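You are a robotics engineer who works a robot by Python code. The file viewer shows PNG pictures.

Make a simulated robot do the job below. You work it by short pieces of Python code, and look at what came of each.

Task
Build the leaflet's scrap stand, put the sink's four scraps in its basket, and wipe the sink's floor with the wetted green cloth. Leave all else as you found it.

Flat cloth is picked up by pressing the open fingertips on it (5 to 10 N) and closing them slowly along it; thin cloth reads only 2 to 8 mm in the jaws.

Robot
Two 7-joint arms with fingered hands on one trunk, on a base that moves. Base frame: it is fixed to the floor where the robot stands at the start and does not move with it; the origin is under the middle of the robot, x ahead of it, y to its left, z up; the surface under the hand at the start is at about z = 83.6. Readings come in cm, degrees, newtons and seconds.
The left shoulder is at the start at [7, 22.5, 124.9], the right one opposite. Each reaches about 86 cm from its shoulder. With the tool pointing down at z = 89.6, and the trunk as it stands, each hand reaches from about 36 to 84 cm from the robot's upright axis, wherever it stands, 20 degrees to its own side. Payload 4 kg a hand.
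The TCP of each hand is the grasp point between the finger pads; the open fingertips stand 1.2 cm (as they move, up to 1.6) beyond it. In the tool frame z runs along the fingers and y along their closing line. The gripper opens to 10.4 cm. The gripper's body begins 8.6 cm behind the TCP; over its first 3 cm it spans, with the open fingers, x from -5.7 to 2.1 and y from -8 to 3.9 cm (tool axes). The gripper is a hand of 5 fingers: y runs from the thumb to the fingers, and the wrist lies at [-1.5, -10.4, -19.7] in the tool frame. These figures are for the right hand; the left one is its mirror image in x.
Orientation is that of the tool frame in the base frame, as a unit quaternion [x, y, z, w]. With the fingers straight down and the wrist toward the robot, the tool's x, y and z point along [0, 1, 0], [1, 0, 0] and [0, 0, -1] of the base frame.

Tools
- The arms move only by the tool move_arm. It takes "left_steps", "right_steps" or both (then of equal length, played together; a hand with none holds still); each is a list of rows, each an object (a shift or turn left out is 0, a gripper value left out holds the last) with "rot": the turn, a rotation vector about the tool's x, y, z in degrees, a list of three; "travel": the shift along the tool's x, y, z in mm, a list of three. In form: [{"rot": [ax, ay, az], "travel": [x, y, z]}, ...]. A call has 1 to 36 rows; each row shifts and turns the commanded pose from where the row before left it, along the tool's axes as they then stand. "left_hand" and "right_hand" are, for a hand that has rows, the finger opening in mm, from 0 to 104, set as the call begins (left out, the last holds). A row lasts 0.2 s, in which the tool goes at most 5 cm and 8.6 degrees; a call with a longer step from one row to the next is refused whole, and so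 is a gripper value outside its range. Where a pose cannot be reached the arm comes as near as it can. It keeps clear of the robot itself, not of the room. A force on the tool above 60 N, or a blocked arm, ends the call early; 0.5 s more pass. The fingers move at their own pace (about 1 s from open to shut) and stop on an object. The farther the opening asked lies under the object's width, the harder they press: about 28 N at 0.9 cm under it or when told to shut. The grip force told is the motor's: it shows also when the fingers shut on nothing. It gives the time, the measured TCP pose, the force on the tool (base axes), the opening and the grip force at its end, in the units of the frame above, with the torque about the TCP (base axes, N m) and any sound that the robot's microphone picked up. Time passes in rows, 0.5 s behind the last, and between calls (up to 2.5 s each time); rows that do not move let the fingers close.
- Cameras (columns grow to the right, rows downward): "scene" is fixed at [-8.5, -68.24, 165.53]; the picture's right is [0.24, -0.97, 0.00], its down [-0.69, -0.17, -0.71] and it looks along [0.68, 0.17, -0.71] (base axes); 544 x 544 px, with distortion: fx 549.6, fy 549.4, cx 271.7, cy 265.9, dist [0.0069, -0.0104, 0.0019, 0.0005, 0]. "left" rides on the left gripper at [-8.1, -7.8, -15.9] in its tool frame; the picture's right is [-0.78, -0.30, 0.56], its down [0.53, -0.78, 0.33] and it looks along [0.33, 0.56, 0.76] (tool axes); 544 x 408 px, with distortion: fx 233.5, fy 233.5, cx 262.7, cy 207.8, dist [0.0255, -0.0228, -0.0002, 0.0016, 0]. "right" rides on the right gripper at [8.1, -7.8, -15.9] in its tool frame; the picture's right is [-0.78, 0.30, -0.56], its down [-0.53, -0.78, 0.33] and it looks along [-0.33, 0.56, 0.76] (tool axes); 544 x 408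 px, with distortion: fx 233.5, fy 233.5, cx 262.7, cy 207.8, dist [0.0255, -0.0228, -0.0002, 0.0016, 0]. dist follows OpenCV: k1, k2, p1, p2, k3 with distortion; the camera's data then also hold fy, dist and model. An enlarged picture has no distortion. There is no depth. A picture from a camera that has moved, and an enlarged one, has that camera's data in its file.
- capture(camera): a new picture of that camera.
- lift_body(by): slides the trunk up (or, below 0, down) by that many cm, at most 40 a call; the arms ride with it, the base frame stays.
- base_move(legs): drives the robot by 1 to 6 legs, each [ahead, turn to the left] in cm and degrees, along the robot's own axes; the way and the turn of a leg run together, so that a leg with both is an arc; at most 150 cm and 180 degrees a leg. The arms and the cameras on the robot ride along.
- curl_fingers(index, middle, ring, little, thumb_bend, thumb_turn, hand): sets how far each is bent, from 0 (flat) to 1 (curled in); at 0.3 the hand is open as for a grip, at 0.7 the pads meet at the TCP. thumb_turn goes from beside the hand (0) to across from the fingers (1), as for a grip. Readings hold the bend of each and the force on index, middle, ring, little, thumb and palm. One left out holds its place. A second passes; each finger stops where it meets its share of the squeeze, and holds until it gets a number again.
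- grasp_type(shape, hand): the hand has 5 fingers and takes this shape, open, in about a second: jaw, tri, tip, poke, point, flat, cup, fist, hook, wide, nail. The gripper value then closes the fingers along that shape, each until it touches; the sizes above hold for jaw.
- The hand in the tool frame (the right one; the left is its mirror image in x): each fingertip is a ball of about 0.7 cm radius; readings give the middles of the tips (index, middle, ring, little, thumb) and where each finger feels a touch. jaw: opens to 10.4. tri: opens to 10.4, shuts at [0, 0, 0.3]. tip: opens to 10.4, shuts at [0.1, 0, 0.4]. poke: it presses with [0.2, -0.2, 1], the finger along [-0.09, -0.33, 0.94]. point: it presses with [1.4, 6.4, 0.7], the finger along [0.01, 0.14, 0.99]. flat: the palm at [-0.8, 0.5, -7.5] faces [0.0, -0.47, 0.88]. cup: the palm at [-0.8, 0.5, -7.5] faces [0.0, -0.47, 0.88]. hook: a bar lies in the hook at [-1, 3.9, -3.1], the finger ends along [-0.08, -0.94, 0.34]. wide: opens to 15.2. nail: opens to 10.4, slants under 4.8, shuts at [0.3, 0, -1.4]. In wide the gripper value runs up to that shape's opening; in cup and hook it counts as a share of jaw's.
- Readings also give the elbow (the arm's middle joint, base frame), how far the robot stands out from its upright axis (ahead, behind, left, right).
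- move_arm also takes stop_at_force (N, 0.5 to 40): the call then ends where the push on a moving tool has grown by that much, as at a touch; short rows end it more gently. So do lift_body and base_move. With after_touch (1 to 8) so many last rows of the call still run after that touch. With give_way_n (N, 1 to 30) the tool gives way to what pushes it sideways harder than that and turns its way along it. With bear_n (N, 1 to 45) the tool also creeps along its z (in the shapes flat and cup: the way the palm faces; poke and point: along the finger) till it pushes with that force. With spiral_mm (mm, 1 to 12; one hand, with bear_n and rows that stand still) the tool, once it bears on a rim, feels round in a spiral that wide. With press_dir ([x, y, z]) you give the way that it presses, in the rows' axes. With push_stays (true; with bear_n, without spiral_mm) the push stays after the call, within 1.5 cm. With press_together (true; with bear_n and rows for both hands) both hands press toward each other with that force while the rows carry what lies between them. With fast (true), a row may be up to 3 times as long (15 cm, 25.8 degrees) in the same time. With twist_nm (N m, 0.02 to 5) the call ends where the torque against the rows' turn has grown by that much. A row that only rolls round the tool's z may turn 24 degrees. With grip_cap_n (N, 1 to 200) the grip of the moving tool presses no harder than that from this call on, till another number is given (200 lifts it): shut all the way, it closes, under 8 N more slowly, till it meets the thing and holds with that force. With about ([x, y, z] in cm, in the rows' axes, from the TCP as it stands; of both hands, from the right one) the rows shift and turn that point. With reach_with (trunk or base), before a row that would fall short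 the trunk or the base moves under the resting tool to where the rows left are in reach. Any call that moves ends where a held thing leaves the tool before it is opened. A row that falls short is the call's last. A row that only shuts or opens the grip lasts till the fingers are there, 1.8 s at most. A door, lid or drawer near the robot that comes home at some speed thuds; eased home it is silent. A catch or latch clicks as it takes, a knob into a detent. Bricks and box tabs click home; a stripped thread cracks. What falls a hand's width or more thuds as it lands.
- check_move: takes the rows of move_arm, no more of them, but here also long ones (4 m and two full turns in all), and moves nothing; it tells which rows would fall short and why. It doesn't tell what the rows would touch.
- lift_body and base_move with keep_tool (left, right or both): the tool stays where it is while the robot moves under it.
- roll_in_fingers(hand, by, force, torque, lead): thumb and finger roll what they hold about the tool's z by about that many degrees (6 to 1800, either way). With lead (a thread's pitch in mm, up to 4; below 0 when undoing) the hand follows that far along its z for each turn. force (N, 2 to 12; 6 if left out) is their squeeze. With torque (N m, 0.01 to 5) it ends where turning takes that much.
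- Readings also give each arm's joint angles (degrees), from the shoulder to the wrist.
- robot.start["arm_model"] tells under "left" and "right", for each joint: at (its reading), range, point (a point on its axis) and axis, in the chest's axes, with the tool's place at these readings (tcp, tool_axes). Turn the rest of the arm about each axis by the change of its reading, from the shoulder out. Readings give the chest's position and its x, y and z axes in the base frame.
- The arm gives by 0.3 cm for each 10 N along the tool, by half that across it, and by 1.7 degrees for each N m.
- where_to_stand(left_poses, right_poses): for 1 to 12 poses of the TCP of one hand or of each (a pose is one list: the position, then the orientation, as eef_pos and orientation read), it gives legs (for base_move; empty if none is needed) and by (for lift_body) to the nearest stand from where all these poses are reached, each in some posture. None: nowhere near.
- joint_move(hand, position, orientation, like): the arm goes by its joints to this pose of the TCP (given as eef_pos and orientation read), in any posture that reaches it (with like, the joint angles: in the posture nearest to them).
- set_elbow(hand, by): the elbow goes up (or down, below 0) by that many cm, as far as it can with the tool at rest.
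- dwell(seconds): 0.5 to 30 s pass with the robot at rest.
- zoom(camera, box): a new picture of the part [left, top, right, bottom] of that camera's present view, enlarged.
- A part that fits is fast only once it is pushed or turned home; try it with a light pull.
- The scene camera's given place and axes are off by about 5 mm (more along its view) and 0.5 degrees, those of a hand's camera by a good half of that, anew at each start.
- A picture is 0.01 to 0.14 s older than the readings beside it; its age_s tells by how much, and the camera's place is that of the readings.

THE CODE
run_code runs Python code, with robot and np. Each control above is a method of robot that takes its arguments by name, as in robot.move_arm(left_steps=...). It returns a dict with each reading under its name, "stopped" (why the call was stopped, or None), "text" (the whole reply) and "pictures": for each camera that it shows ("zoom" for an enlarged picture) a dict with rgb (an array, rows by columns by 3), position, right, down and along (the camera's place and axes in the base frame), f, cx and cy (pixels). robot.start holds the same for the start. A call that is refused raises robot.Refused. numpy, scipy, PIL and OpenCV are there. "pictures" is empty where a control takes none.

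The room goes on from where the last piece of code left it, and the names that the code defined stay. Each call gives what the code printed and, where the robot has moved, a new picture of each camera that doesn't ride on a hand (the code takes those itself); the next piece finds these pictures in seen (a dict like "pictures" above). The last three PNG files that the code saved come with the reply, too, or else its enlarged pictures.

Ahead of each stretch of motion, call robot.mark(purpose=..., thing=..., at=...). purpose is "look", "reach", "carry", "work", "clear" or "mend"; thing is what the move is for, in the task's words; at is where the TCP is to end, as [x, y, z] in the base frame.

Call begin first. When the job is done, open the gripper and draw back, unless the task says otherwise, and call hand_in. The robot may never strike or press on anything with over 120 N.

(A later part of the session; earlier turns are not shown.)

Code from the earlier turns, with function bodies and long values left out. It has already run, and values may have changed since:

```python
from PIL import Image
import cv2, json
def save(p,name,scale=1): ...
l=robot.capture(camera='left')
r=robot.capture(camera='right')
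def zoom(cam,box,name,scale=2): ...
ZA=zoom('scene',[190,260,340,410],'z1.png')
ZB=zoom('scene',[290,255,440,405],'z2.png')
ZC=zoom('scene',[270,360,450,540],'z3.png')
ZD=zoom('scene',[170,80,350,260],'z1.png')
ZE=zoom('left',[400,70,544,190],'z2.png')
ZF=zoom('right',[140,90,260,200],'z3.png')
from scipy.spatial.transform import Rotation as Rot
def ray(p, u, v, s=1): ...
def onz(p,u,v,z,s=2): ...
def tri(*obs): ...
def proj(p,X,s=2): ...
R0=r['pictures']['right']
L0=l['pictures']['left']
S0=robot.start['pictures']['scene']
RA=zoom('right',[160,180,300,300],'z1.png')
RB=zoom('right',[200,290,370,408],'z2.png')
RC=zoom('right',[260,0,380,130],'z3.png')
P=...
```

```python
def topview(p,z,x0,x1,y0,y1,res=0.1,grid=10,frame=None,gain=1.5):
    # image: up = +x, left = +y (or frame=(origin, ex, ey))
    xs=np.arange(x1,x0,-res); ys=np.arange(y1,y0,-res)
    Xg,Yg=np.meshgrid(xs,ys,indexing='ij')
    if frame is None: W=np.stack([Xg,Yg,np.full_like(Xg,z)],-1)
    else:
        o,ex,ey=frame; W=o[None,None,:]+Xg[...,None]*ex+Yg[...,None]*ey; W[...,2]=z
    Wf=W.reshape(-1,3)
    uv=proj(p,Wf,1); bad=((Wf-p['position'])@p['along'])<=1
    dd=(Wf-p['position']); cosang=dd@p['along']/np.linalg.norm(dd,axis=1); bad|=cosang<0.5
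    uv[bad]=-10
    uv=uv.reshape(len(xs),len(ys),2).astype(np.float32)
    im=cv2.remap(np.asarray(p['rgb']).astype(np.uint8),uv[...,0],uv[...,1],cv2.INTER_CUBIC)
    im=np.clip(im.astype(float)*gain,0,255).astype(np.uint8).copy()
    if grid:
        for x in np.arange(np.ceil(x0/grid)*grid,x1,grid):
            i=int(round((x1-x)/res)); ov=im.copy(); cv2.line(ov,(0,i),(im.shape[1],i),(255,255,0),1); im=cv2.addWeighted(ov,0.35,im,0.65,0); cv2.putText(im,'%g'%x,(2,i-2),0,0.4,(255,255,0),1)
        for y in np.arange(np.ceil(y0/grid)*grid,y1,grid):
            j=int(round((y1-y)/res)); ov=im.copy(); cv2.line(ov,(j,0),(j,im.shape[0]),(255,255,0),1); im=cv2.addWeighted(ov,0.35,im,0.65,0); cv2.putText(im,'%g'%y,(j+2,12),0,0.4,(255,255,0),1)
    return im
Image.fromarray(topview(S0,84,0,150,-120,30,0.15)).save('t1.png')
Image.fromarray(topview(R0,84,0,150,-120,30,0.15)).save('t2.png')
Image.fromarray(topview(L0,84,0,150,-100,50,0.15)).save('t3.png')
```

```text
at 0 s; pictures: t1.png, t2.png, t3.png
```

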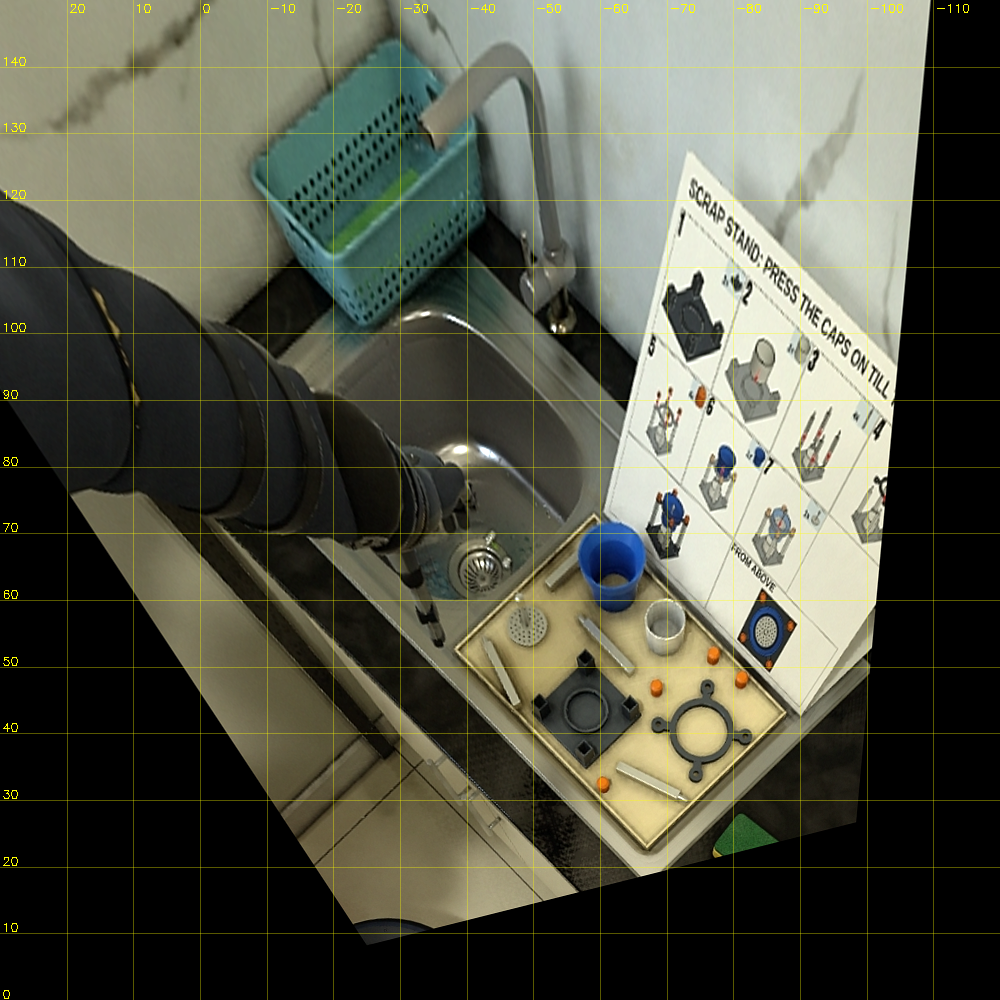

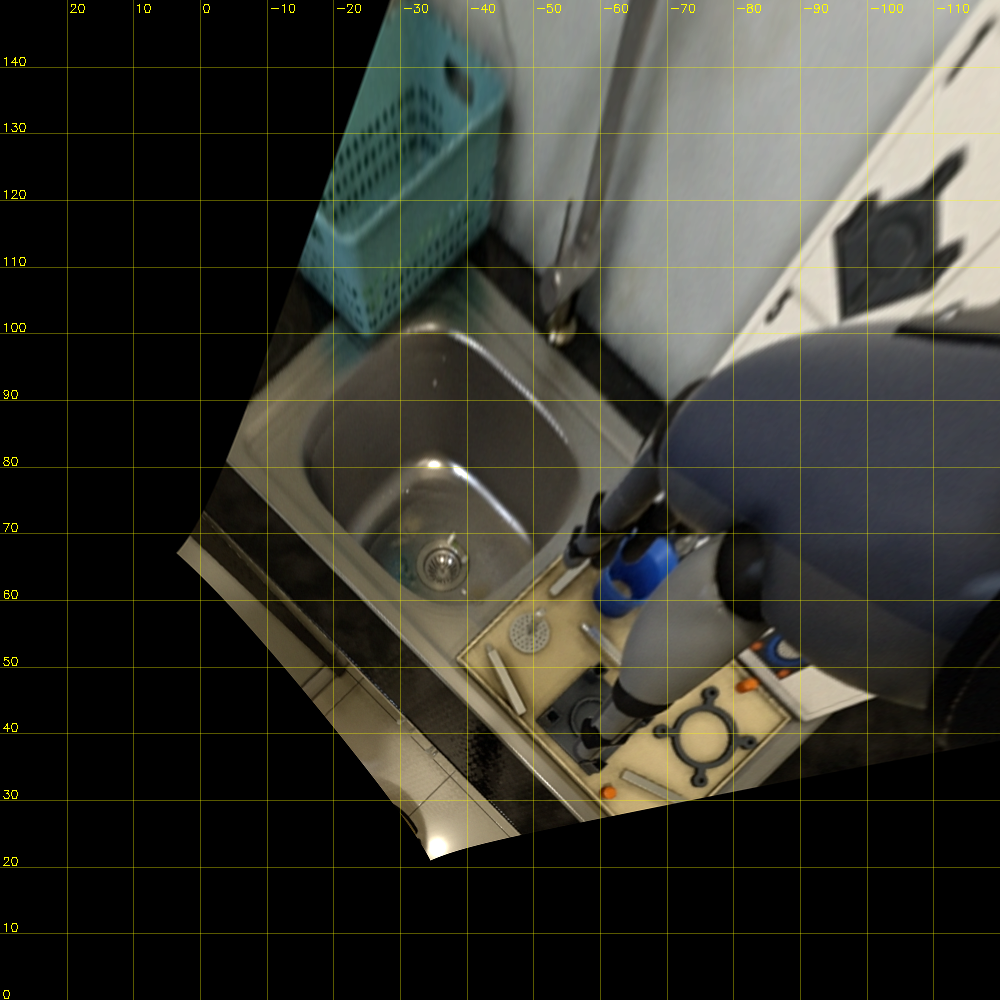

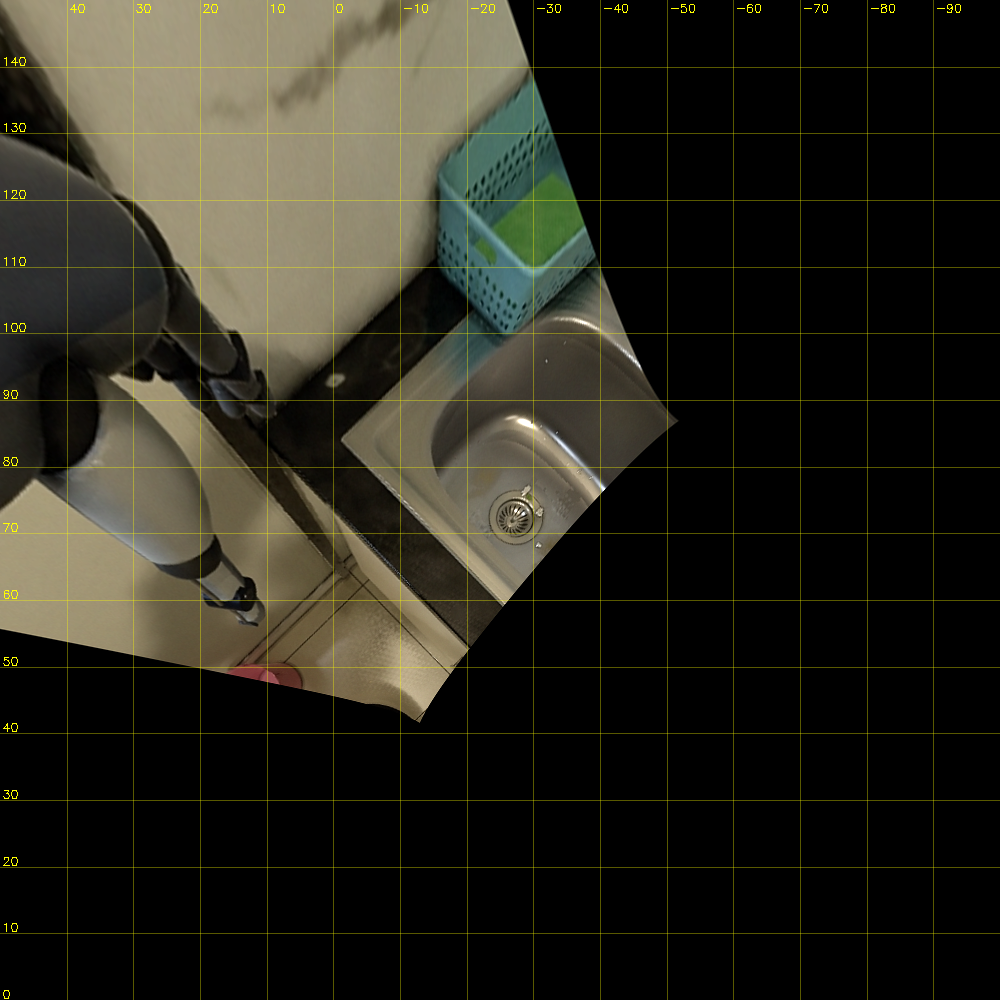

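```python
s2=np.sqrt(.5)
ED=np.array([s2,-s2,0]);EW=np.array([s2,s2,0]);EZ=np.array([0,0,1.])
MC=np.stack([ED,EW,EZ],1)
def C(d,w=None,z=None):
    if w is None: return MC@np.array(d,float)
    return MC@np.array([d,w,z],float)
def toC(X): return np.array(X,float)@MC
FR=(np.zeros(3),ED,EW)
ZT=zoom('scene',[190,255,475,530],'z1.png')
Image.fromarray(topview(ZT,86,58,100,-36,14,0.05,5,FR)).save('t1.png')
ZG=zoom('scene',[270,255,365,335],'z2.png')
for z in (0,10,20,30): print('pink',z,toC(onz(L0,670,790,z)),toC(onz(L0,740,800,z)),'base',toC(onz(L0,1000,806,z)))
print('floor wall', toC(onz(L0,690,560,0)),toC(onz(L0,640,760,0)),'cab',toC(onz(L0,900,590,0)))
for k,v in P.items(): print(k,toC(tri(*v)[0]))
```

```text
pink 0 [-5.4  59.74  0.  ] [ 1.02 46.41  0.  ] base [22.49  8.73  0.  ]
pink 10 [-1.4  57.54 10.  ] [ 4.51 45.28 10.  ] base [24.26 10.6  10.  ]
pink 20 [ 2.6  55.34 20.  ] [ 8.   44.15 20.  ] base [26.03 12.48 20.  ]
pink 30 [ 6.6  53.15 30.  ] [11.48 43.01 30.  ] base [27.81 14.35 30.  ]
floor wall [43.55 69.18  0.  ] [-3.71 67.62  0.  ] cab [52.42 28.88  0.  ]
knob [73.71  3.99 89.94]
stem [73.65  3.97 85.06]
trayNL [63.35  8.52 85.94]
A1 [66.72  5.73 86.37]
A2 [67.9   5.44 86.23]
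A3 [63.64 -3.49 86.18]
A4 [64.66 -3.88 86.31]
sNL1 [65.28 -6.01 87.93]
sNL2 [66.97 -6.01 87.84]
sNL3 [67.03 -7.75 87.83]
sNL4 [65.25 -7.73 87.97]
sFL1 [74.34 -6.16 87.77]
sFL2 [76.18 -6.11 87.62]
sFL3 [76.21 -7.83 87.6 ]
sFL4 [74.39 -7.85 87.72]
h1 [ 77.05 -19.95  85.27]
h2 [ 86.22 -21.15  85.2 ]
h3 [ 84.99 -30.24  85.22]
h4 [ 75.9  -29.04  85.3 ]
cap1 [ 64.95 -20.56  86.26]
cap4 [ 90.41 -24.03  85.84]
levertip [106.36  33.93  94.02]
leverbase [105.91  33.41  90.69]
tapface [105.24  33.61  88.92]
spoutend [ 95.11  33.32 106.82]
drain [82.51 31.68 64.82]
foil1 [88.07 34.25 65.42]
leaf [87.53 32.74 65.31]
foil2 [86.73 28.81 65.53]
foil3 [81.41 23.92 65.24]
stain1 [83.67 42.44 65.41]
at 0 s; pictures: z1.png, t1.png, z2.png
```

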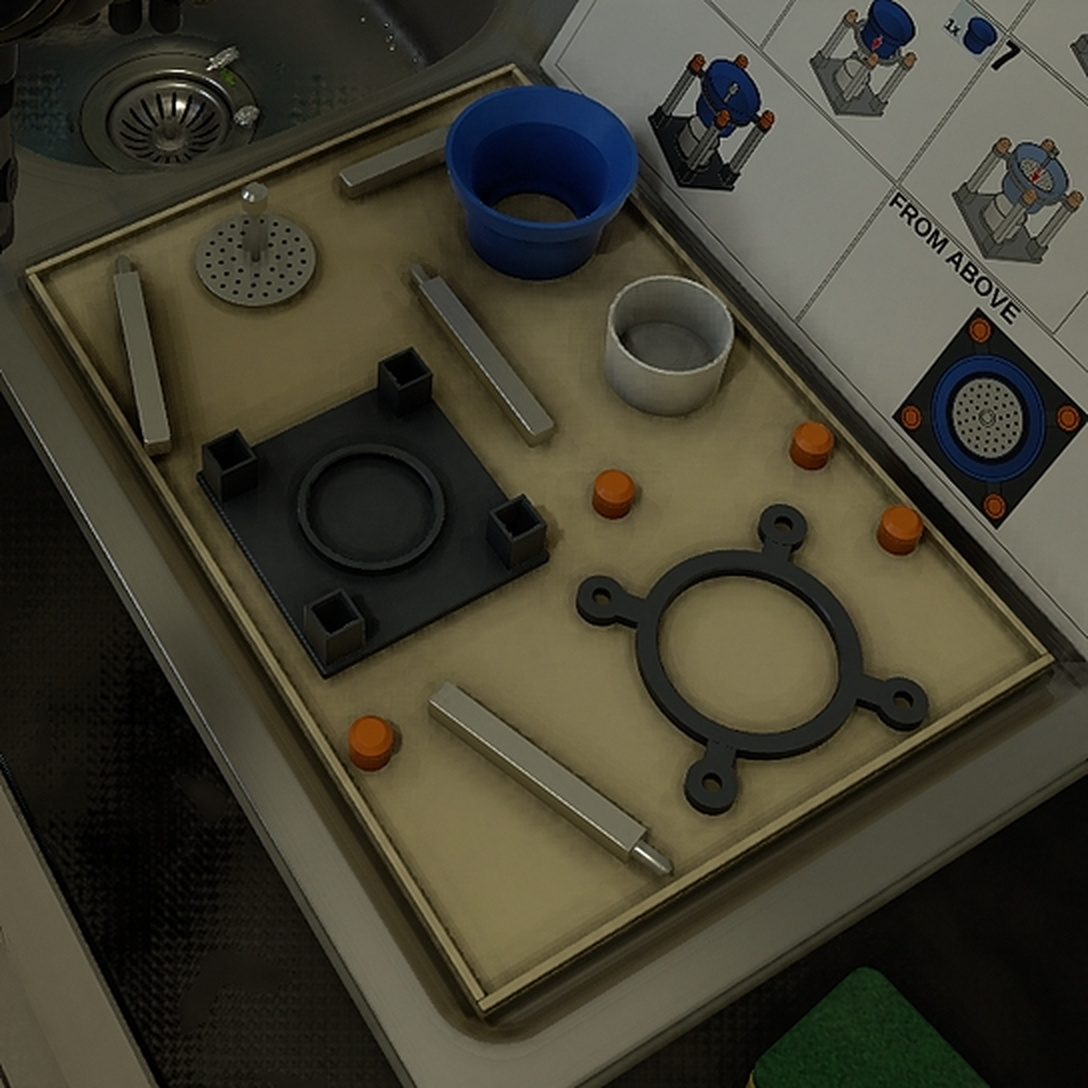

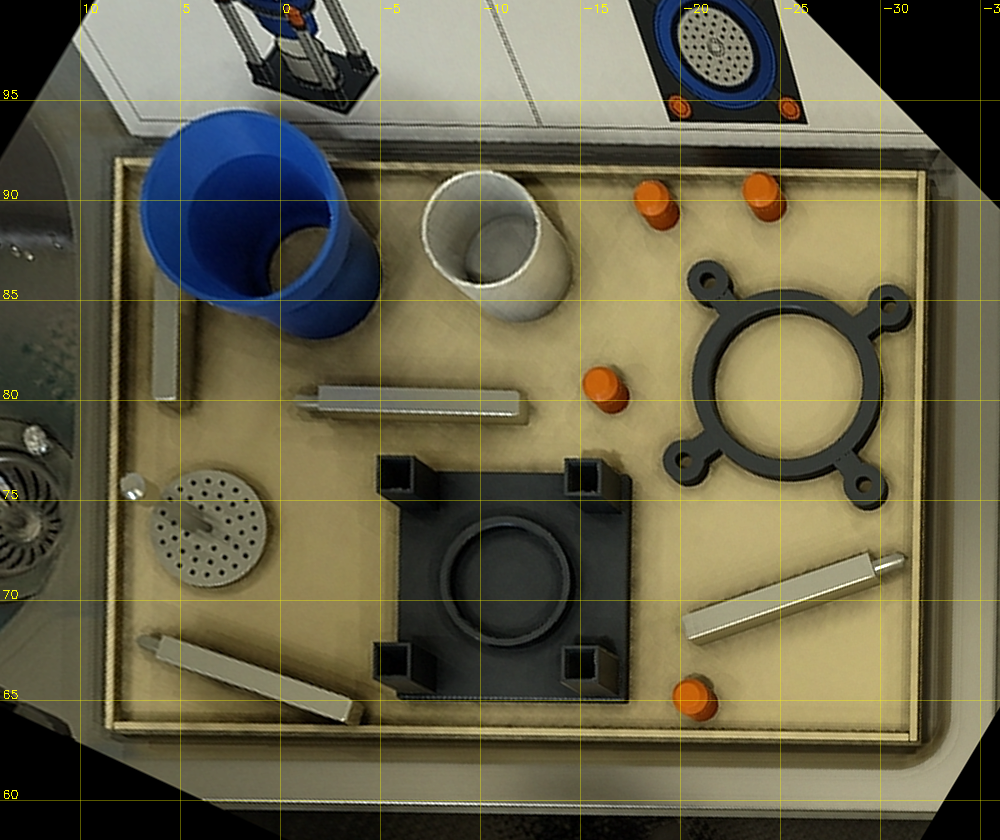

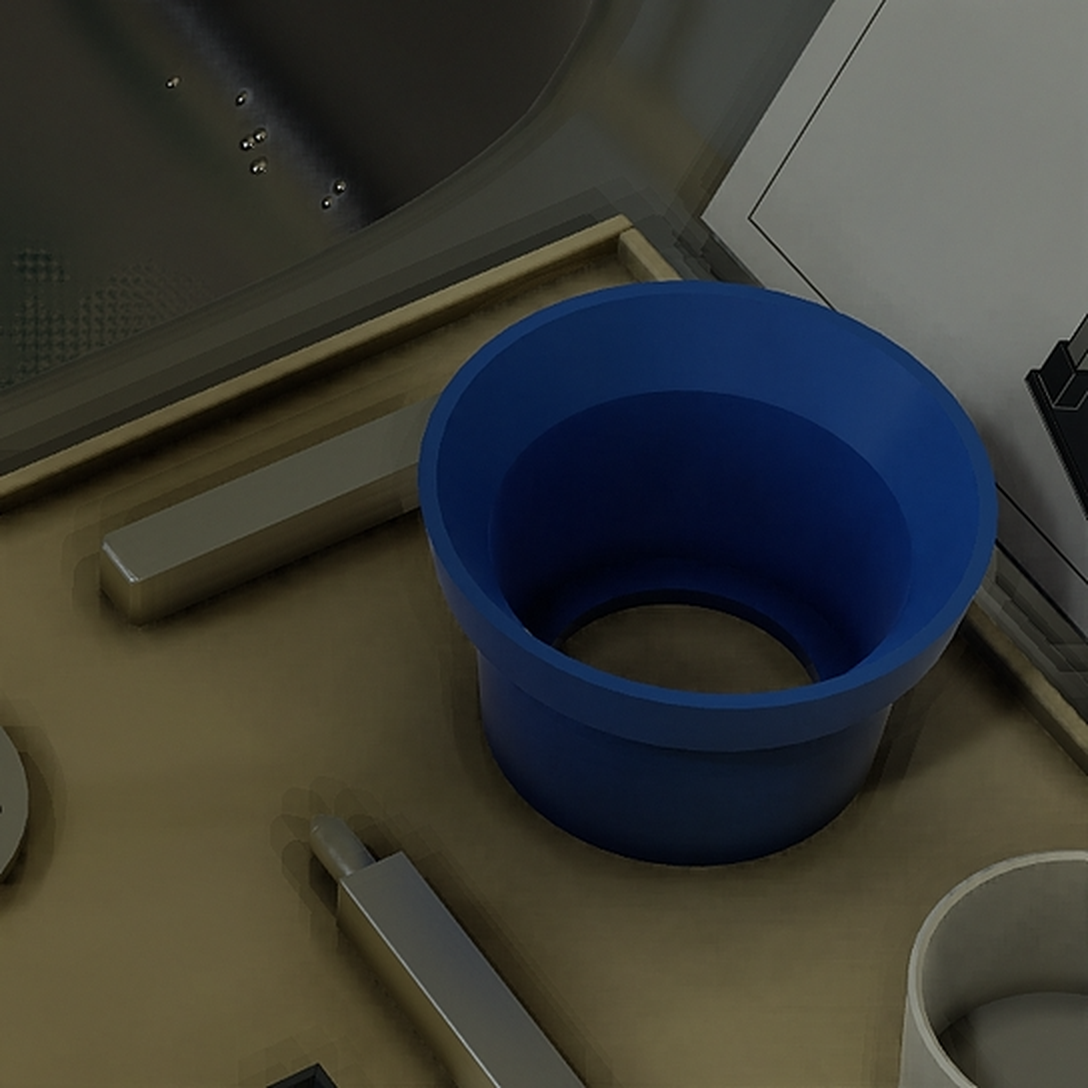

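```python
from scipy.optimize import least_squares
AM=robot.start['arm_model']
def fk(hand,q,chest=None):
    m=AM[hand]; R=np.eye(3); t=np.zeros(3); pts=[]; axs=[]
    for i in range(7):
        p=R@np.array(m['point'][i])+t; a=R@np.array(m['axis'][i]); a/=np.linalg.norm(a)
        pts.append(p); axs.append(a)
        Ri=Rot.from_rotvec(a*np.radians(q[i]-m['at'][i])).as_matrix()
        R=Ri@R; t=Ri@(t-p)+p
    tcp=R@np.array(m['tcp'])+t; Rt=R@np.array(m['tool_axes']).T
    pts=np.array(pts); axs=np.array(axs)
    if chest is not None:
        cp,cR=chest; tcp=cR@tcp+cp; Rt=cR@Rt; pts=pts@cR.T+cp; axs=axs@cR.T
    return tcp,Rt,pts,axs
def chest_of(r): return np.array(r['chest position']),np.array(r['chest axes']).T
def chest_at(d,w,head,z=124.95): return C(d,w,z),Rot.from_euler('z',head,degrees=True).as_matrix()
def ik(hand,pos,R,chest,q0,wq=0.002,elbow=None):
    m=AM[hand]; lo,hi=np.array(m['range']).T; q0=np.clip(np.array(q0,float),lo+1,hi-1)
    def f(q):
        t,Rt,pts,_=fk(hand,q,chest)
        e=[t-pos,20*Rot.from_matrix(Rt@R.T).as_rotvec(),wq*(q-q0)]
        if elbow is not None: e.append([0.05*(pts[3][2]-elbow)])
        return np.concatenate(e)
    s=least_squares(f,q0,bounds=(lo,hi),max_nfev=60)
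    return s.x,np.linalg.norm(s.fun[:3]),np.degrees(np.linalg.norm(s.fun[3:6])/20)
st=robot.start
for h in ('left','right'):
    t,Rt,pts,axs=fk(h,st[h+'_joint angles'],chest_of(st)); print(h,t,'\n',toC(pts),np.linalg.norm(pts[3]-pts[1]),np.linalg.norm(pts[5]-pts[3]),Rt.T@axs[6])
t,Rt,pts,axs=fk('right',st['right_joint angles'],chest_of(st))
im=cv2.resize(np.asarray(S0['rgb']).astype(np.uint8),None,fx=2,fy=2,interpolation=cv2.INTER_CUBIC); im=np.clip(im*2.0,0,255).astype(np.uint8)
for p in list(pts[2:])+[t]+[t+Rt@np.array(f) for f in st['right_fingertips']]+[t+Rt@np.array([8.1,-7.8,-15.9])]:
    uv=proj(S0,p)[0]; dist=(p-S0['position'])@S0['along']; print(uv,dist,dist/549.6/2)
    cv2.circle(im,tuple(int(x) for x in uv),3,(255,0,0),-1)
Image.fromarray(im).save('t1.png')
ZH=robot.zoom(camera='scene',box=[140,180,280,320])['pictures']['zoom']
im=cv2.resize(np.asarray(ZH['rgb']).astype(np.uint8),None,fx=2,fy=2,interpolation=cv2.INTER_CUBIC); im=np.clip(im*2.5,0,255).astype(np.uint8)
for p in list(pts[5:])+[t]+[t+Rt@np.array(f) for f in st['right_fingertips']]+[t+Rt@np.array([8.1,-7.8,-15.9])]:
    cv2.circle(im,tuple(int(x) for x in proj(ZH,p)[0]),3,(255,0,0),-1)
Image.fromarray(im).save('t2.png')
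```

```text
left [ 62.16  -0.66 109.37] 
 [[ -6.02  15.95 124.96]
 [-10.97  20.9  124.95]
 [ -4.74  27.01 120.3 ]
 [ 11.23  40.85 110.76]
 [ 19.93  40.54 115.92]
 [ 36.02  37.19 129.13]
 [ 38.34  39.53 124.73]] 33.052779853724694 31.067839794521973 [ 0.  -0.6 -0.8]
right [ 40.88 -45.33 108.65] 
 [[ 15.9   -5.97 124.96]
 [ 20.85 -10.92 124.95]
 [ 25.11 -14.35 133.2 ]
 [ 36.89 -22.   151.65]
 [ 43.73 -18.92 144.86]
 [ 54.62 -11.59 128.37]
 [ 56.96  -9.25 123.98]] 33.05934332689103 31.054551477090087 [0.  0.6 0.8]
[-401.53  662.9 ] 40.85781512885176 0.037170501390876784
[-302.21  219.34] 27.432219965971047 0.024956531992331738
[ 36.95 310.01] 36.58611639377805 0.03328431258531482
[324.69 450.94] 56.64784232927548 0.05153551885851117
[357.97 472.63] 62.031186968394465 0.05643303035698186
[400.26 564.49] 78.02927945639348 0.07098733574999407
[417.8  510.94] 82.35027697566414 0.07491837425005836
[440.18 515.2 ] 82.054237681042 0.07464905174767285
[461.27 514.84] 81.6218061889338 0.07425564609619159
[480.53 501.07] 79.86559462988609 0.0726579281567377
[371.39 627.07] 74.12726009222895 0.06743746369380363
[194.71 445.53] 62.822603909662526 0.0571530239352825
at 0 s; pictures: t1.png, t2.png
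```

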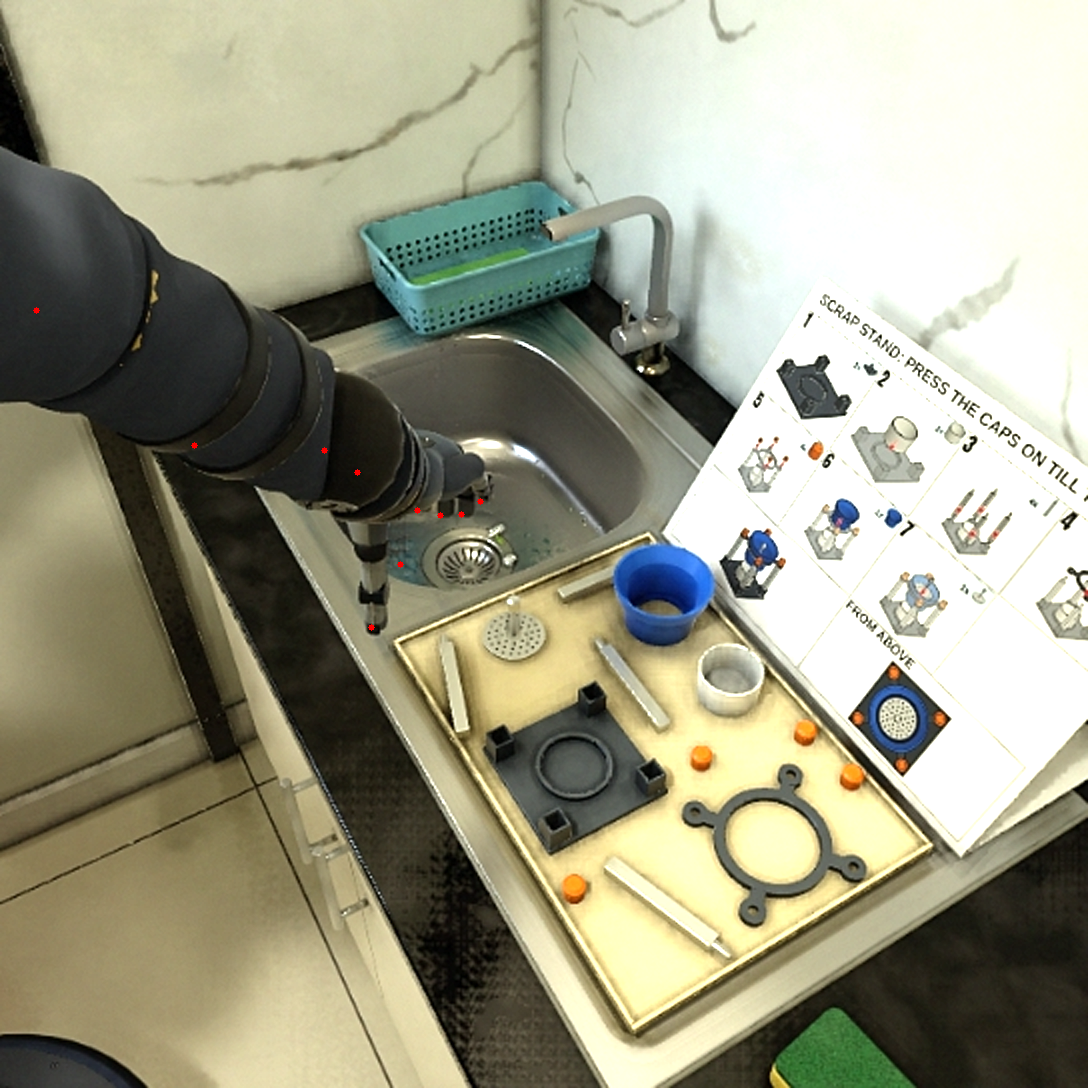

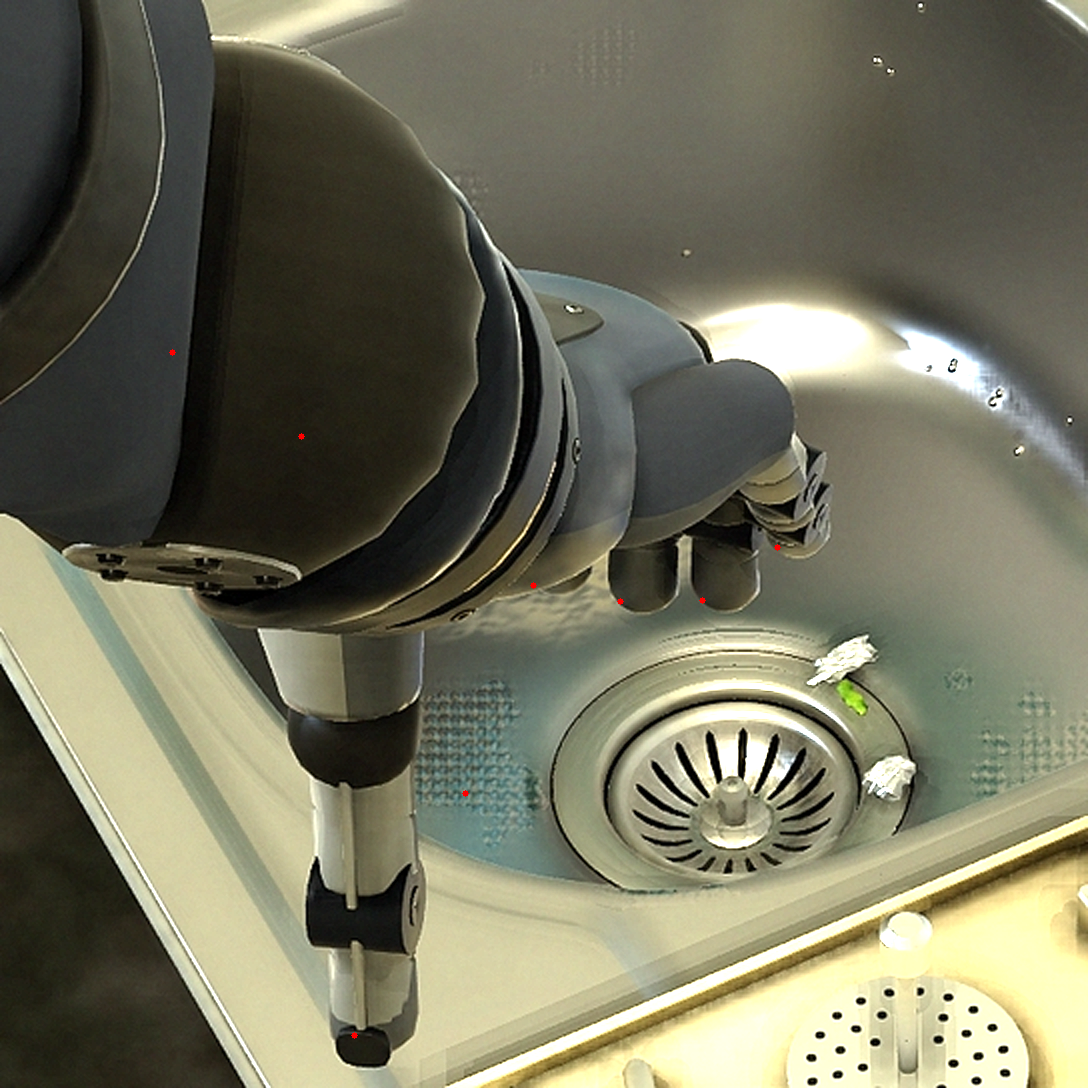

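```python
def Rtool(z,y):
    z=C(z); z/=np.linalg.norm(z); y=C(y); y=y-z*(y@z); y/=np.linalg.norm(y); return np.stack([np.cross(y,z),y,z],1)
def Rdown(yaw):  # yaw of tool y from +d toward +w, deg
    a=np.radians(yaw); return Rtool([0,0,-1],[np.cos(a),np.sin(a),0])
def iksols(hand,pos,R,chest,n=25,seed=0):
    rng=np.random.default_rng(seed); lo,hi=np.array(AM[hand]['range']).T; out=[]
    for i in range(n):
        q,ep,er=ik(hand,pos,R,chest,lo+(hi-lo)*rng.uniform(0.1,0.9,7),wq=0.0005)
        if ep<0.1 and er<0.5:
            e=toC(fk(hand,q,chest)[2][3]); out.append((e,q,min(np.min(q-lo),np.min(hi-q))))
    return sorted(out,key=lambda o:o[0][2])
ch=chest_at(20,5,-33,122)
KP={'cup':(C(86.5,-11.9,87.5),Rdown(10)),
'Cpick':(C(80,-3.5,85.4),Rdown(0)),
'FLup':(C(75.3,-7,95),Rtool([0,1,0],[1,0,0])),
'Bpick':(C(87,5.7,85.4),Rdown(90)),
'FRdn':(C(75.3,-16.2,95),Rtool([1,0,0],[0,1,0])),
'Dpick':(C(71,-27,85.4),Rdown(19)),
'NLdn':(C(66.1,-7,95),Rtool([1,0,0],[0,1,0])),
'Apick':(C(66.8,4.2,85.4),Rdown(-19)),
'NRup':(C(66,-16.2,95),Rtool([0,1,0],[1,0,0]))}
import time; t0=time.time()
for k,(p,R) in KP.items():
    s=iksols('right',p,R,ch,14); print(k,len(s))
    for e,q,m in s: print('   ',e.round(0),q.round(0),round(m))
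print(time.time()-t0)
```

```text
cup 11
    [ 49. -22.  95.] [ 26.  17.  -2.  92.  16. -81.   4.] 34
    [ 52. -33. 103.] [  36.   42.  -34.   92. -145.   69. -150.] 19
    [ 52. -33. 103.] [ 36.  43. -36.  92.  35. -68.  31.] 47
    [ 53. -36. 108.] [ 47.  51. -55.  92.  41. -61.  41.] 52
    [ 54. -37. 110.] [  54.   53.  -66.   92. -136.   57. -134.] 28
    [ 56. -37. 116.] [  74.   55.  -93.   92. -132.   49. -124.] 32
    [ 56. -37. 117.] [  77.   55.  -97.   92. -131.   47. -122.] 33
    [ 58. -35. 123.] [  97.   50. -127.   92.   52.  -36.   71.] 20
    [ 59. -33. 125.] [ 102.   47. -135.   92. -128.   33. -104.] 12
    [ 60.  -1. 129.] [ 106.  -17.  143.   92.  -52.  -36. -103.] 4
    [ 61.  -2. 130.] [ 108.  -14.  147.   92.  -52.  -33. -107.] 0
Cpick 7
    [ 45. -18.  92.] [ 19.   9. -12. 103.  -2. -86.  24.] 29
    [ 52. -30. 100.] [  35.   36.  -46.  103. -161.   81. -123.] 3
    [ 53. -32. 103.] [ 42.  41. -56. 103.  23. -78.  64.] 37
    [ 56. -33. 107.] [  53.   45.  -71.  103. -152.   74. -107.] 12
    [ 59. -33. 114.] [  71.   46.  -95.  103. -146.   67.  -95.] 18
    [ 60. -32. 117.] [  80.   45. -108.  103. -144.   63.  -88.] 20
    [ 61. -31. 120.] [  89.   42. -119.  103.   38.  -59.   98.] 28
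FLup 12
    [ 34. -23.  90.] [  -1.   12.   20.   97.  -84.   60. -168.] 4
    [ 34. -24.  90.] [  -2.   14.   19.   97.  -82.   58. -168.] 4
    [40. -9. 91.] [ 14. -11.  47.  97.  72. -89.   9.] 12
    [ 34. -27.  91.] [  -4.   20.   14.   97.  -76.   52. -170.] 2
    [40. -8. 91.] [  16.  -12.   50.   97. -110.   92. -172.] 0
    [ 34. -31.  93.] [ -5.  29.   6.  97. 115. -43.   6.] 47
    [ 37. -39.  99.] [ -4.  47. -13.  97. -29.  28. 163.] 9
    [ 44. -43. 110.] [  25.   68.  -62.   97. -137.  -31.  -73.] 27
    [ 46. -43. 111.] [  35.   70.  -75.   97. -129.  -34.  -78.] 35
    [ 48. -43. 114.] [  55.   70. -100.   97. -118.  -40.  -85.] 46
    [ 49. -43. 114.] [  58.   70. -104.   97. -117.  -41.  -86.] 43
    [ 52. -41. 118.] [  79.   65. -132.   97.   75.   50.   89.] 15
Bpick 8
    [ 59. -15. 104.] [  54.   11.  -26.   46. -118.   81.  111.] 34
    [ 59. -16. 104.] [  54.   12.  -26.   46. -118.   81.  111.] 34
    [ 60. -16. 104.] [ 54.  13. -29.  46.  65. -80. -69.] 35
    [ 60. -16. 105.] [ 54.  13. -30.  46.  65. -80. -69.] 35
    [ 62. -20. 109.] [ 63.  21. -62.  46.  94. -67. -66.] 44
    [ 60.  -0. 117.] [  83.  -19.  115.   46.  -68.  -79. -115.] 4
    [ 65. -16. 121.] [  91.   15. -142.   46.   -1.   47.   89.] 5
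    [ 62.  -3. 122.] [  92.  -11.  147.   46.  -97.  -66. -117.] 0
FRdn 9
    [ 25. -26.  91.] [ -19.   14.   21.  117.   93.  -39. -159.] 13
    [36. -3. 92.] [  11.  -23.   58.  117.   68.  -89. -168.] 0
    [ 25. -27.  92.] [-20.  16.  20. 117. -85.  37.  21.] 27
    [ 25. -28.  92.] [-20.  17.  20. 117. -84.  35.  21.] 27
    [ 25. -29.  93.] [-21.  20.  18. 117. -82.  33.  20.] 27
    [ 25. -29.  93.] [-21.  20.  18. 117. -82.  32.  20.] 27
    [ 40. -47. 115.] [   8.   80.  -55.  117.   86.   38. -116.] 27
    [ 44. -46. 118.] [  61.   81. -114.  117.  -88.  -48.   64.] 27
    [ 44. -46. 118.] [  68.   80. -121.  117.   92.   49. -116.] 26
Dpick 13
    [ 41. -14.  90.] [  15.   -2.   48.  114. -162.  100.  131.] 2
    [ 35. -26.  91.] [ -2.  18.  31. 114.  36. -87. -25.] 28
    [ 32. -35.  96.] [ -11.   35.   22.  114. -134.   74.  171.] 1
    [ 39. -48. 119.] [ -32.   85.    3.  114. -130.   31. -145.] 27
    [ 40. -47. 121.] [  76.   90. -109.  114.   48.  -28.   42.] 30
    [ 40. -47. 121.] [  72.   90. -104.  114. -132.   28. -138.] 30
    [ 40. -47. 121.] [  61.   90.  -94.  114. -132.   28. -138.] 30
    [ 40. -47. 121.] [  36.   90.  -69.  114. -132.   28. -138.] 30
    [ 40. -47. 121.] [  31.   90.  -64.  114. -132.   28. -138.] 30
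    [ 40. -47. 121.] [ 29.  90. -62. 114.  48. -28.  42.] 30
    [ 63.  -7. 124.] [  95.   -6.  128.  114.  -45.  -76. -133.] 17
    [ 50. -41. 133.] [-44. 121. -12. 114. -21. -17. 134.] 22
    [ 62. -19. 133.] [ 114.   15.  147.  114.  -53.  -53. -154.] 0
NLdn 10
    [18. -6. 94.] [ -26.  -23.   25.  132.   77.  -59. -169.] 0
    [ 16. -23.  94.] [-34.   7.   7. 132. -97.  27.  19.] 12
    [ 18. -30.  96.] [ -35.   20.    1.  132.   83.  -13. -156.] 12
    [ 18. -30.  96.] [-35.  20.   1. 132. -97.  13.  24.] 12
    [ 21. -35.  97.] [ -35.   31.   -5.  132. -115.    2.   46.] 12
    [ 21. -35.  98.] [ -35.   32.   -6.  132. -144.    1.   76.] 12
    [ 35. -45. 107.] [ 165.  116.  140.  132.   99.   36. -152.] 5
    [ 41. -45. 110.] [ 12.  71. -71. 132. -79. -49.  31.] 12
    [ 46. -44. 113.] [  48.   71. -112.  132.  -76.  -60.   34.] 12
    [ 51. -41. 116.] [  71.   65. -137.  132.  106.   71. -143.] 10
Apick 7
    [31. -4. 91.] [ -0. -19. -19. 116. -43. -90.  33.] 4
    [ 43. -18.  91.] [  17.   12.  -43.  116.  164.  109. -114.] 0
    [30. -2. 92.] [ -2. -23. -16. 116. -46. -87.  30.] 0
    [ 54. -24.  99.] [  40.   27.  -69.  116.   10. -111.   96.] 4
    [ 59. -25. 106.] [  57.   30.  -87.  116. -155.  106.  -68.] 9
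    [ 60. -25. 107.] [  60.   30.  -91.  116.   27. -105.  115.] 10
    [ 63. -22. 116.] [  80.   26. -113.  116. -140.   94.  -49.] 21
NRup 12
    [ 29. -20.  89.] [  -8.    4.   45.  104.  -83.   84. -169.] 3
    [ 28. -22.  90.] [ -10.    7.   42.  104.  -80.   80. -169.] 3
    [ 39. -10.  90.] [  14.  -10.   68.  104.   77. -111.   10.] 4
    [41. -9. 91.] [  17.  -11.   72.  104. -106.  115. -171.] 0
    [ 26. -27.  91.] [ -17.   15.   35.  104.  -71.   69. -172.] 0
    [ 25. -39.  99.] [-30.  40.  17. 104. 142. -45. -12.] 22
    [ 27. -43. 104.] [-34.  52.  10. 104. -17.  39. 151.] 21
    [ 40. -47. 118.] [  18.   86.  -73.  104. -130.  -52.  -81.] 34
    [ 40. -47. 118.] [  20.   86.  -75.  104. -129.  -52.  -81.] 35
    [ 41. -47. 118.] [  30.   86.  -86.  104. -128.  -52.  -82.] 36
    [ 41. -47. 119.] [  57.   86. -115.  104. -126.  -54.  -83.] 32
    [ 42. -47. 119.] [  70.   85. -129.  104.   56.   55.   96.] 18
33.949440240859985
at 0 s; pictures: none, as the robot has not moved
```

```python
def show(r,hands=('left','right')):
    global last; last=r
    print('t',r['time_s'],'stopped',r['stopped'],'base',r['robot x, y, heading'],'chest',r['chest position'])
    for h in hands:
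        R=Rot.from_quat(r[h+'_orientation']).as_matrix()
        print(h,'C',toC(r[h+'_eef_pos']),'y',toC(R[:,1]),'z',toC(R[:,2]),'F',toC(r[h+'_ft_force']),'T',toC(r[h+'_ft_torque']),'w',r[h+'_width'],'g',r[h+'_gripper_force'],'ff',r[h+'_finger forces'])
        print('   q',r[h+'_joint angles'],'elbow',toC(r[h+'_elbow']))
    known=('left_','right_','time_s','trunk travel','robot x','stands out','chest ')
    for ln in r['text'].split('\n'):
        if not ln.startswith(known) or 'touch' in ln: print('   >>',ln)
def pose(h,r=None):
    r=r or last; return np.array(r[h+'_eef_pos'],float),Rot.from_quat(r[h+'_orientation']).as_matrix()
for p_,h_ in ((RA,'right'),(RB,'right'),(RC,'right'),(ZF,'right'),(R0,'right'),(ZE,'left'),(L0,'left')): p_['cam']=h_; p_['tool']=pose(h_,st); p_['view']=h_+'0'
for p_ in (ZA,ZB,ZC,ZD,ZG,ZH,ZT,S0): p_['cam']='scene'; p_['view']='scene'
robot.mark(purpose='reach',thing='scrap stand parts',at=list(C(68,-37,108.5)))
r=robot.base_move(legs=[[0,-36],[21.2,-2]]); show(r); print(toC([*r['robot x, y, heading'][:2],0]))
```

```text
t 4.0 stopped None base [16.76, -13.59, -38.7] chest [16.98, -12.85, 124.91]
left C [ 82.99   9.19 109.39] y [ 0.99  0.11 -0.  ] z [-0.  0. -1.] F [0.21 0.64 0.  ] T [ 0.03 -0.03 -0.03] w 10.37 g 0.0 ff [0.0, 0.0, 0.1, 0.1, 0.1, 0.0]
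   q [61.9, -0.5, -40.8, 85.1, 16.1, -104.2, 42.2] elbow [ 55.42  27.82 110.62]
right C [ 66.96 -37.57 108.62] y [ 0.99  0.11 -0.  ] z [-0.  0. -1.] F [-0.28 -0.99  0.4 ] T [ 0.06 -0.01  0.01] w 10.39 g 0.1 ff [0.1, 0.0, 0.0, 0.0, 0.0, 0.0]
   q [-4.2, 146.7, -37.2, 123.2, 34.0, 7.0, 98.1] elbow [ 36.43 -37.29 151.68]
[21.46  2.24  0.  ]
at 4 s; pictures: scene
```

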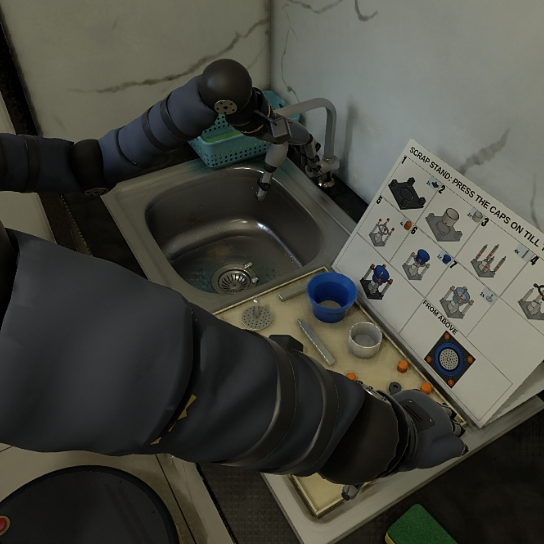

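```python
nview=[0]
def tag(p,cam,res):
    p['cam']=cam
    if cam!='scene': p['tool']=pose(cam,res if (res is not None and cam+'_eef_pos' in res) else last); p['view']=cam+'%.1f'%last['time_s']
    else: p['view']='scene'
    return p
def enh(a,gain=None):
    a=np.asarray(a).astype(float)
    g=gain or min(3.0,235/np.percentile(a.max(2),99))
    return np.clip(255*np.clip(a*g/255,0,1)**0.8,0,255).astype(np.uint8)
def savep(p,name,scale=2,gain=None):
    im=Image.fromarray(enh(p['rgb'],gain)); im=im.resize((im.width*scale,im.height*scale),Image.LANCZOS); im.save(name)
def cap(cam,name=None):
    res=robot.capture(camera=cam); p=tag(res['pictures'][cam],cam,res)
    if name: savep(p,name)
    return p
def zoom(cam,box,name=None,gain=None):
    res=robot.zoom(camera=cam,box=[int(round(b)) for b in box]); p=tag(res['pictures']['zoom'],cam,res)
    if name: savep(p,name,2,gain)
    return p
def zoomat(cam,Xc,half,name=None,full=None,gain=None):
    # zoom around a C-frame point, half size in px
    f=full or (S0 if cam=='scene' else cap(cam)); u,v=proj(f,C(Xc),1)[0]; H,W=f['rgb'].shape[:2]
    hv=half*H/W
    u=np.clip(u,half,W-half); v=np.clip(v,hv,H-hv)
    return zoom(cam,[u-half,v-hv,u+half,v+hv],name,gain)
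L1=cap('left','l.png'); R1=cap('right','r.png')
res=robot.zoom(camera='scene',box=[200,50,360,210]); print(res.keys())
ZL=zoom('scene',[200,55,350,205],'z1.png')
```

```text
dict_keys(['stopped', 'text', '3.39 times; it has an f, cx and cy of its own', 'pictures'])
at 4 s; pictures: l.png, r.png, z1.png
```

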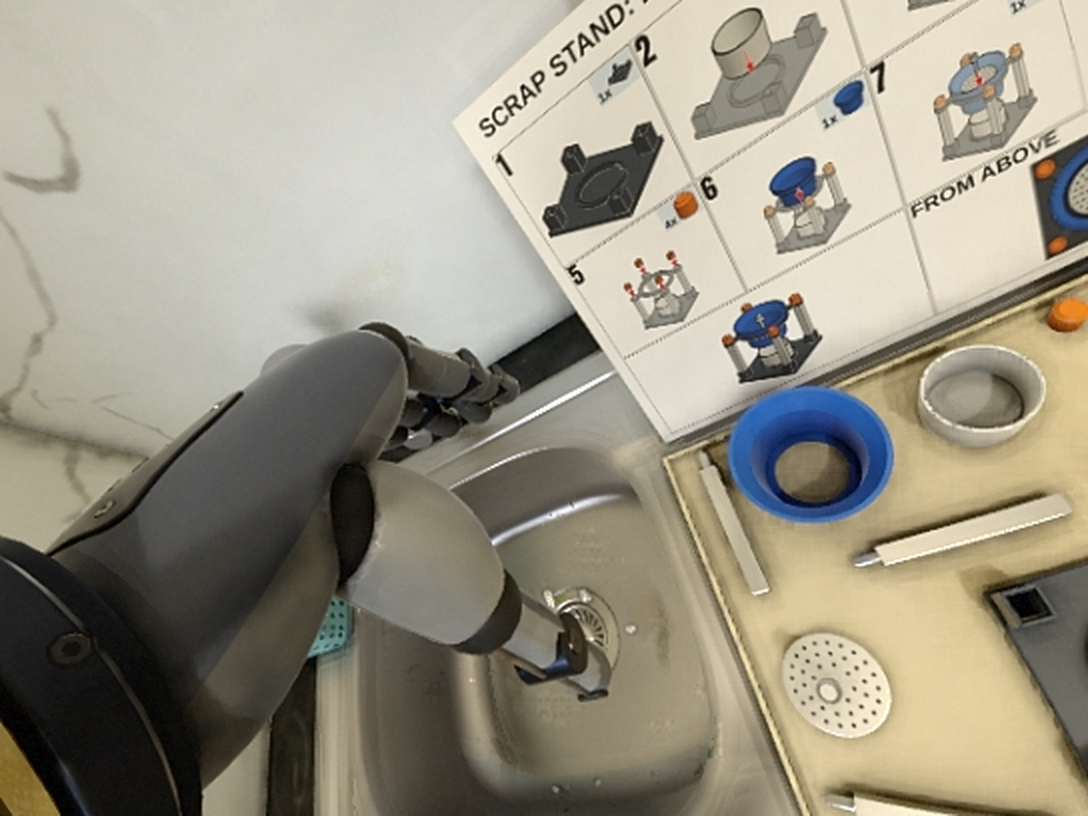

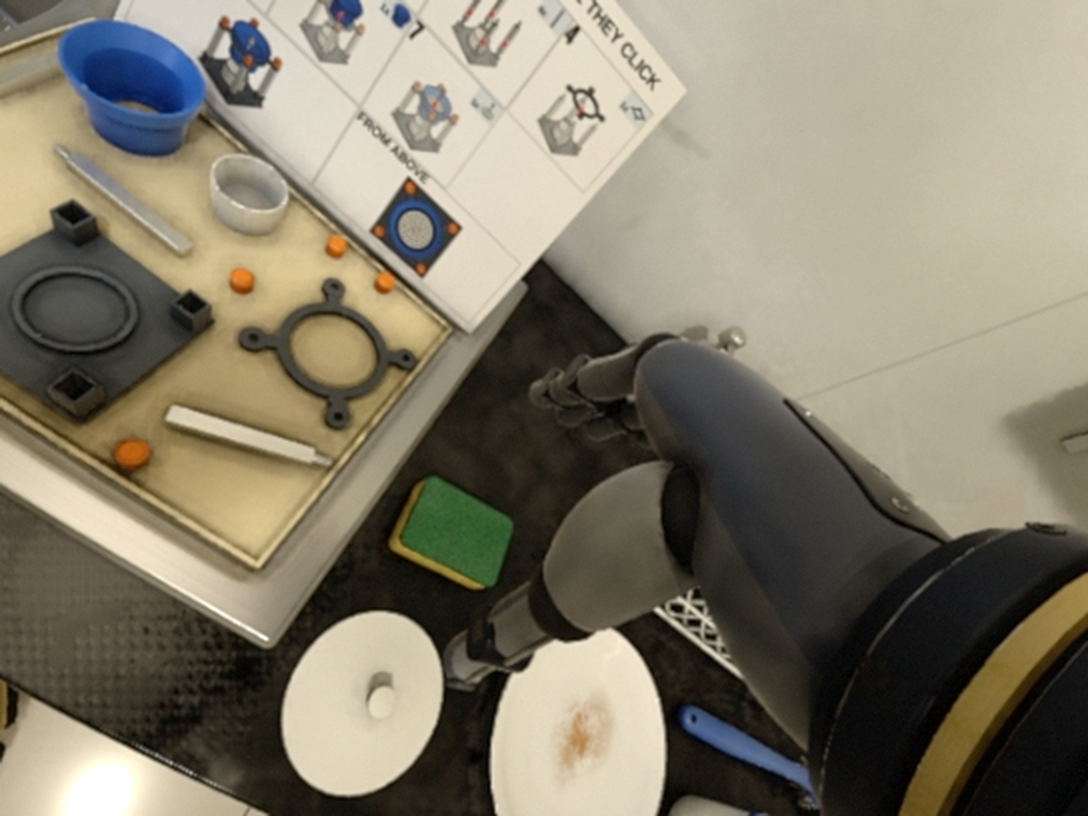

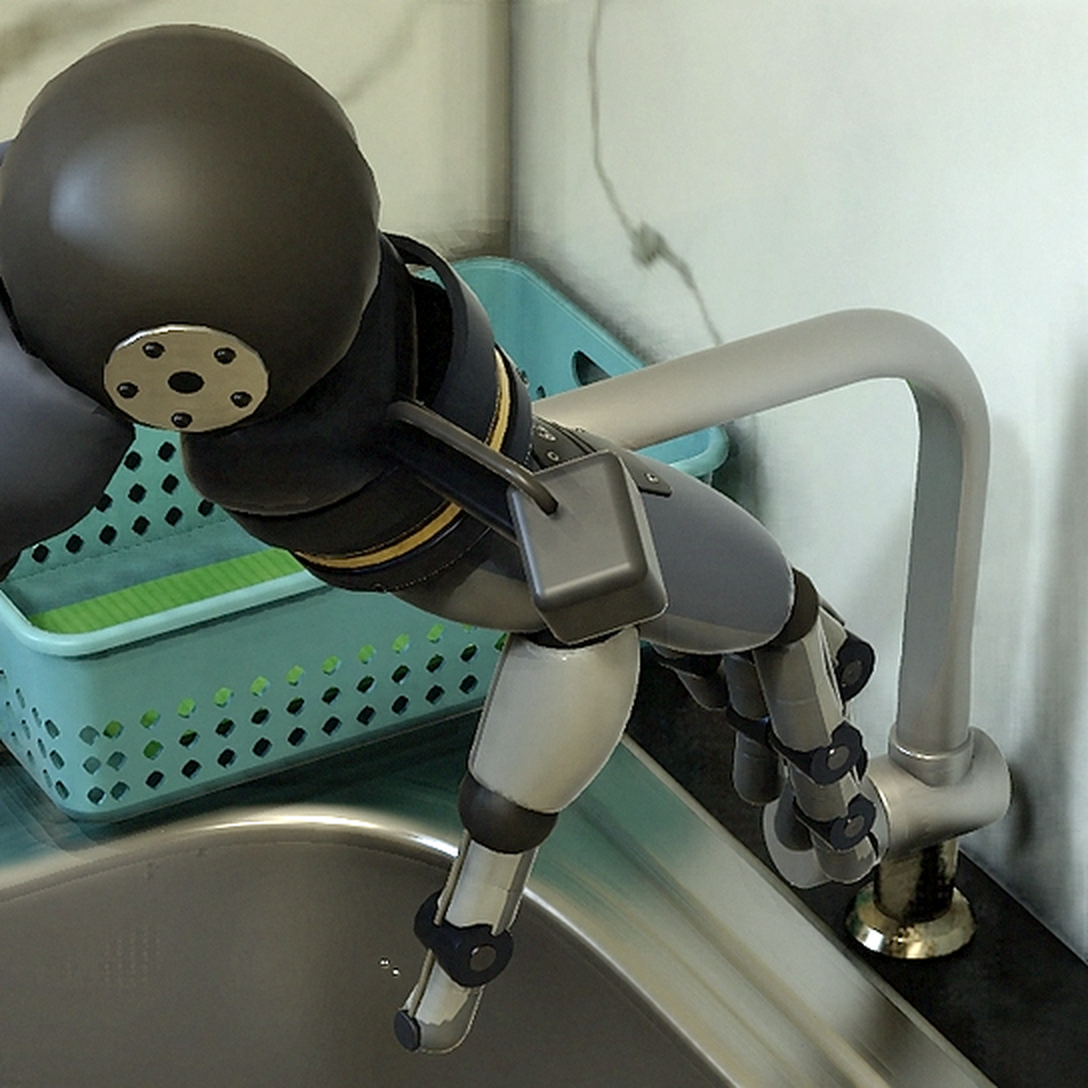

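```python
R1a=zoom('right',[0,90,160,220],'z1.png')
R1b=zoom('right',[70,110,240,245],'z2.png')
R1c=zoom('right',[10,0,180,130],'z3.png')
```

```text
at 4 s; pictures: z1.png, z2.png, z3.png
```

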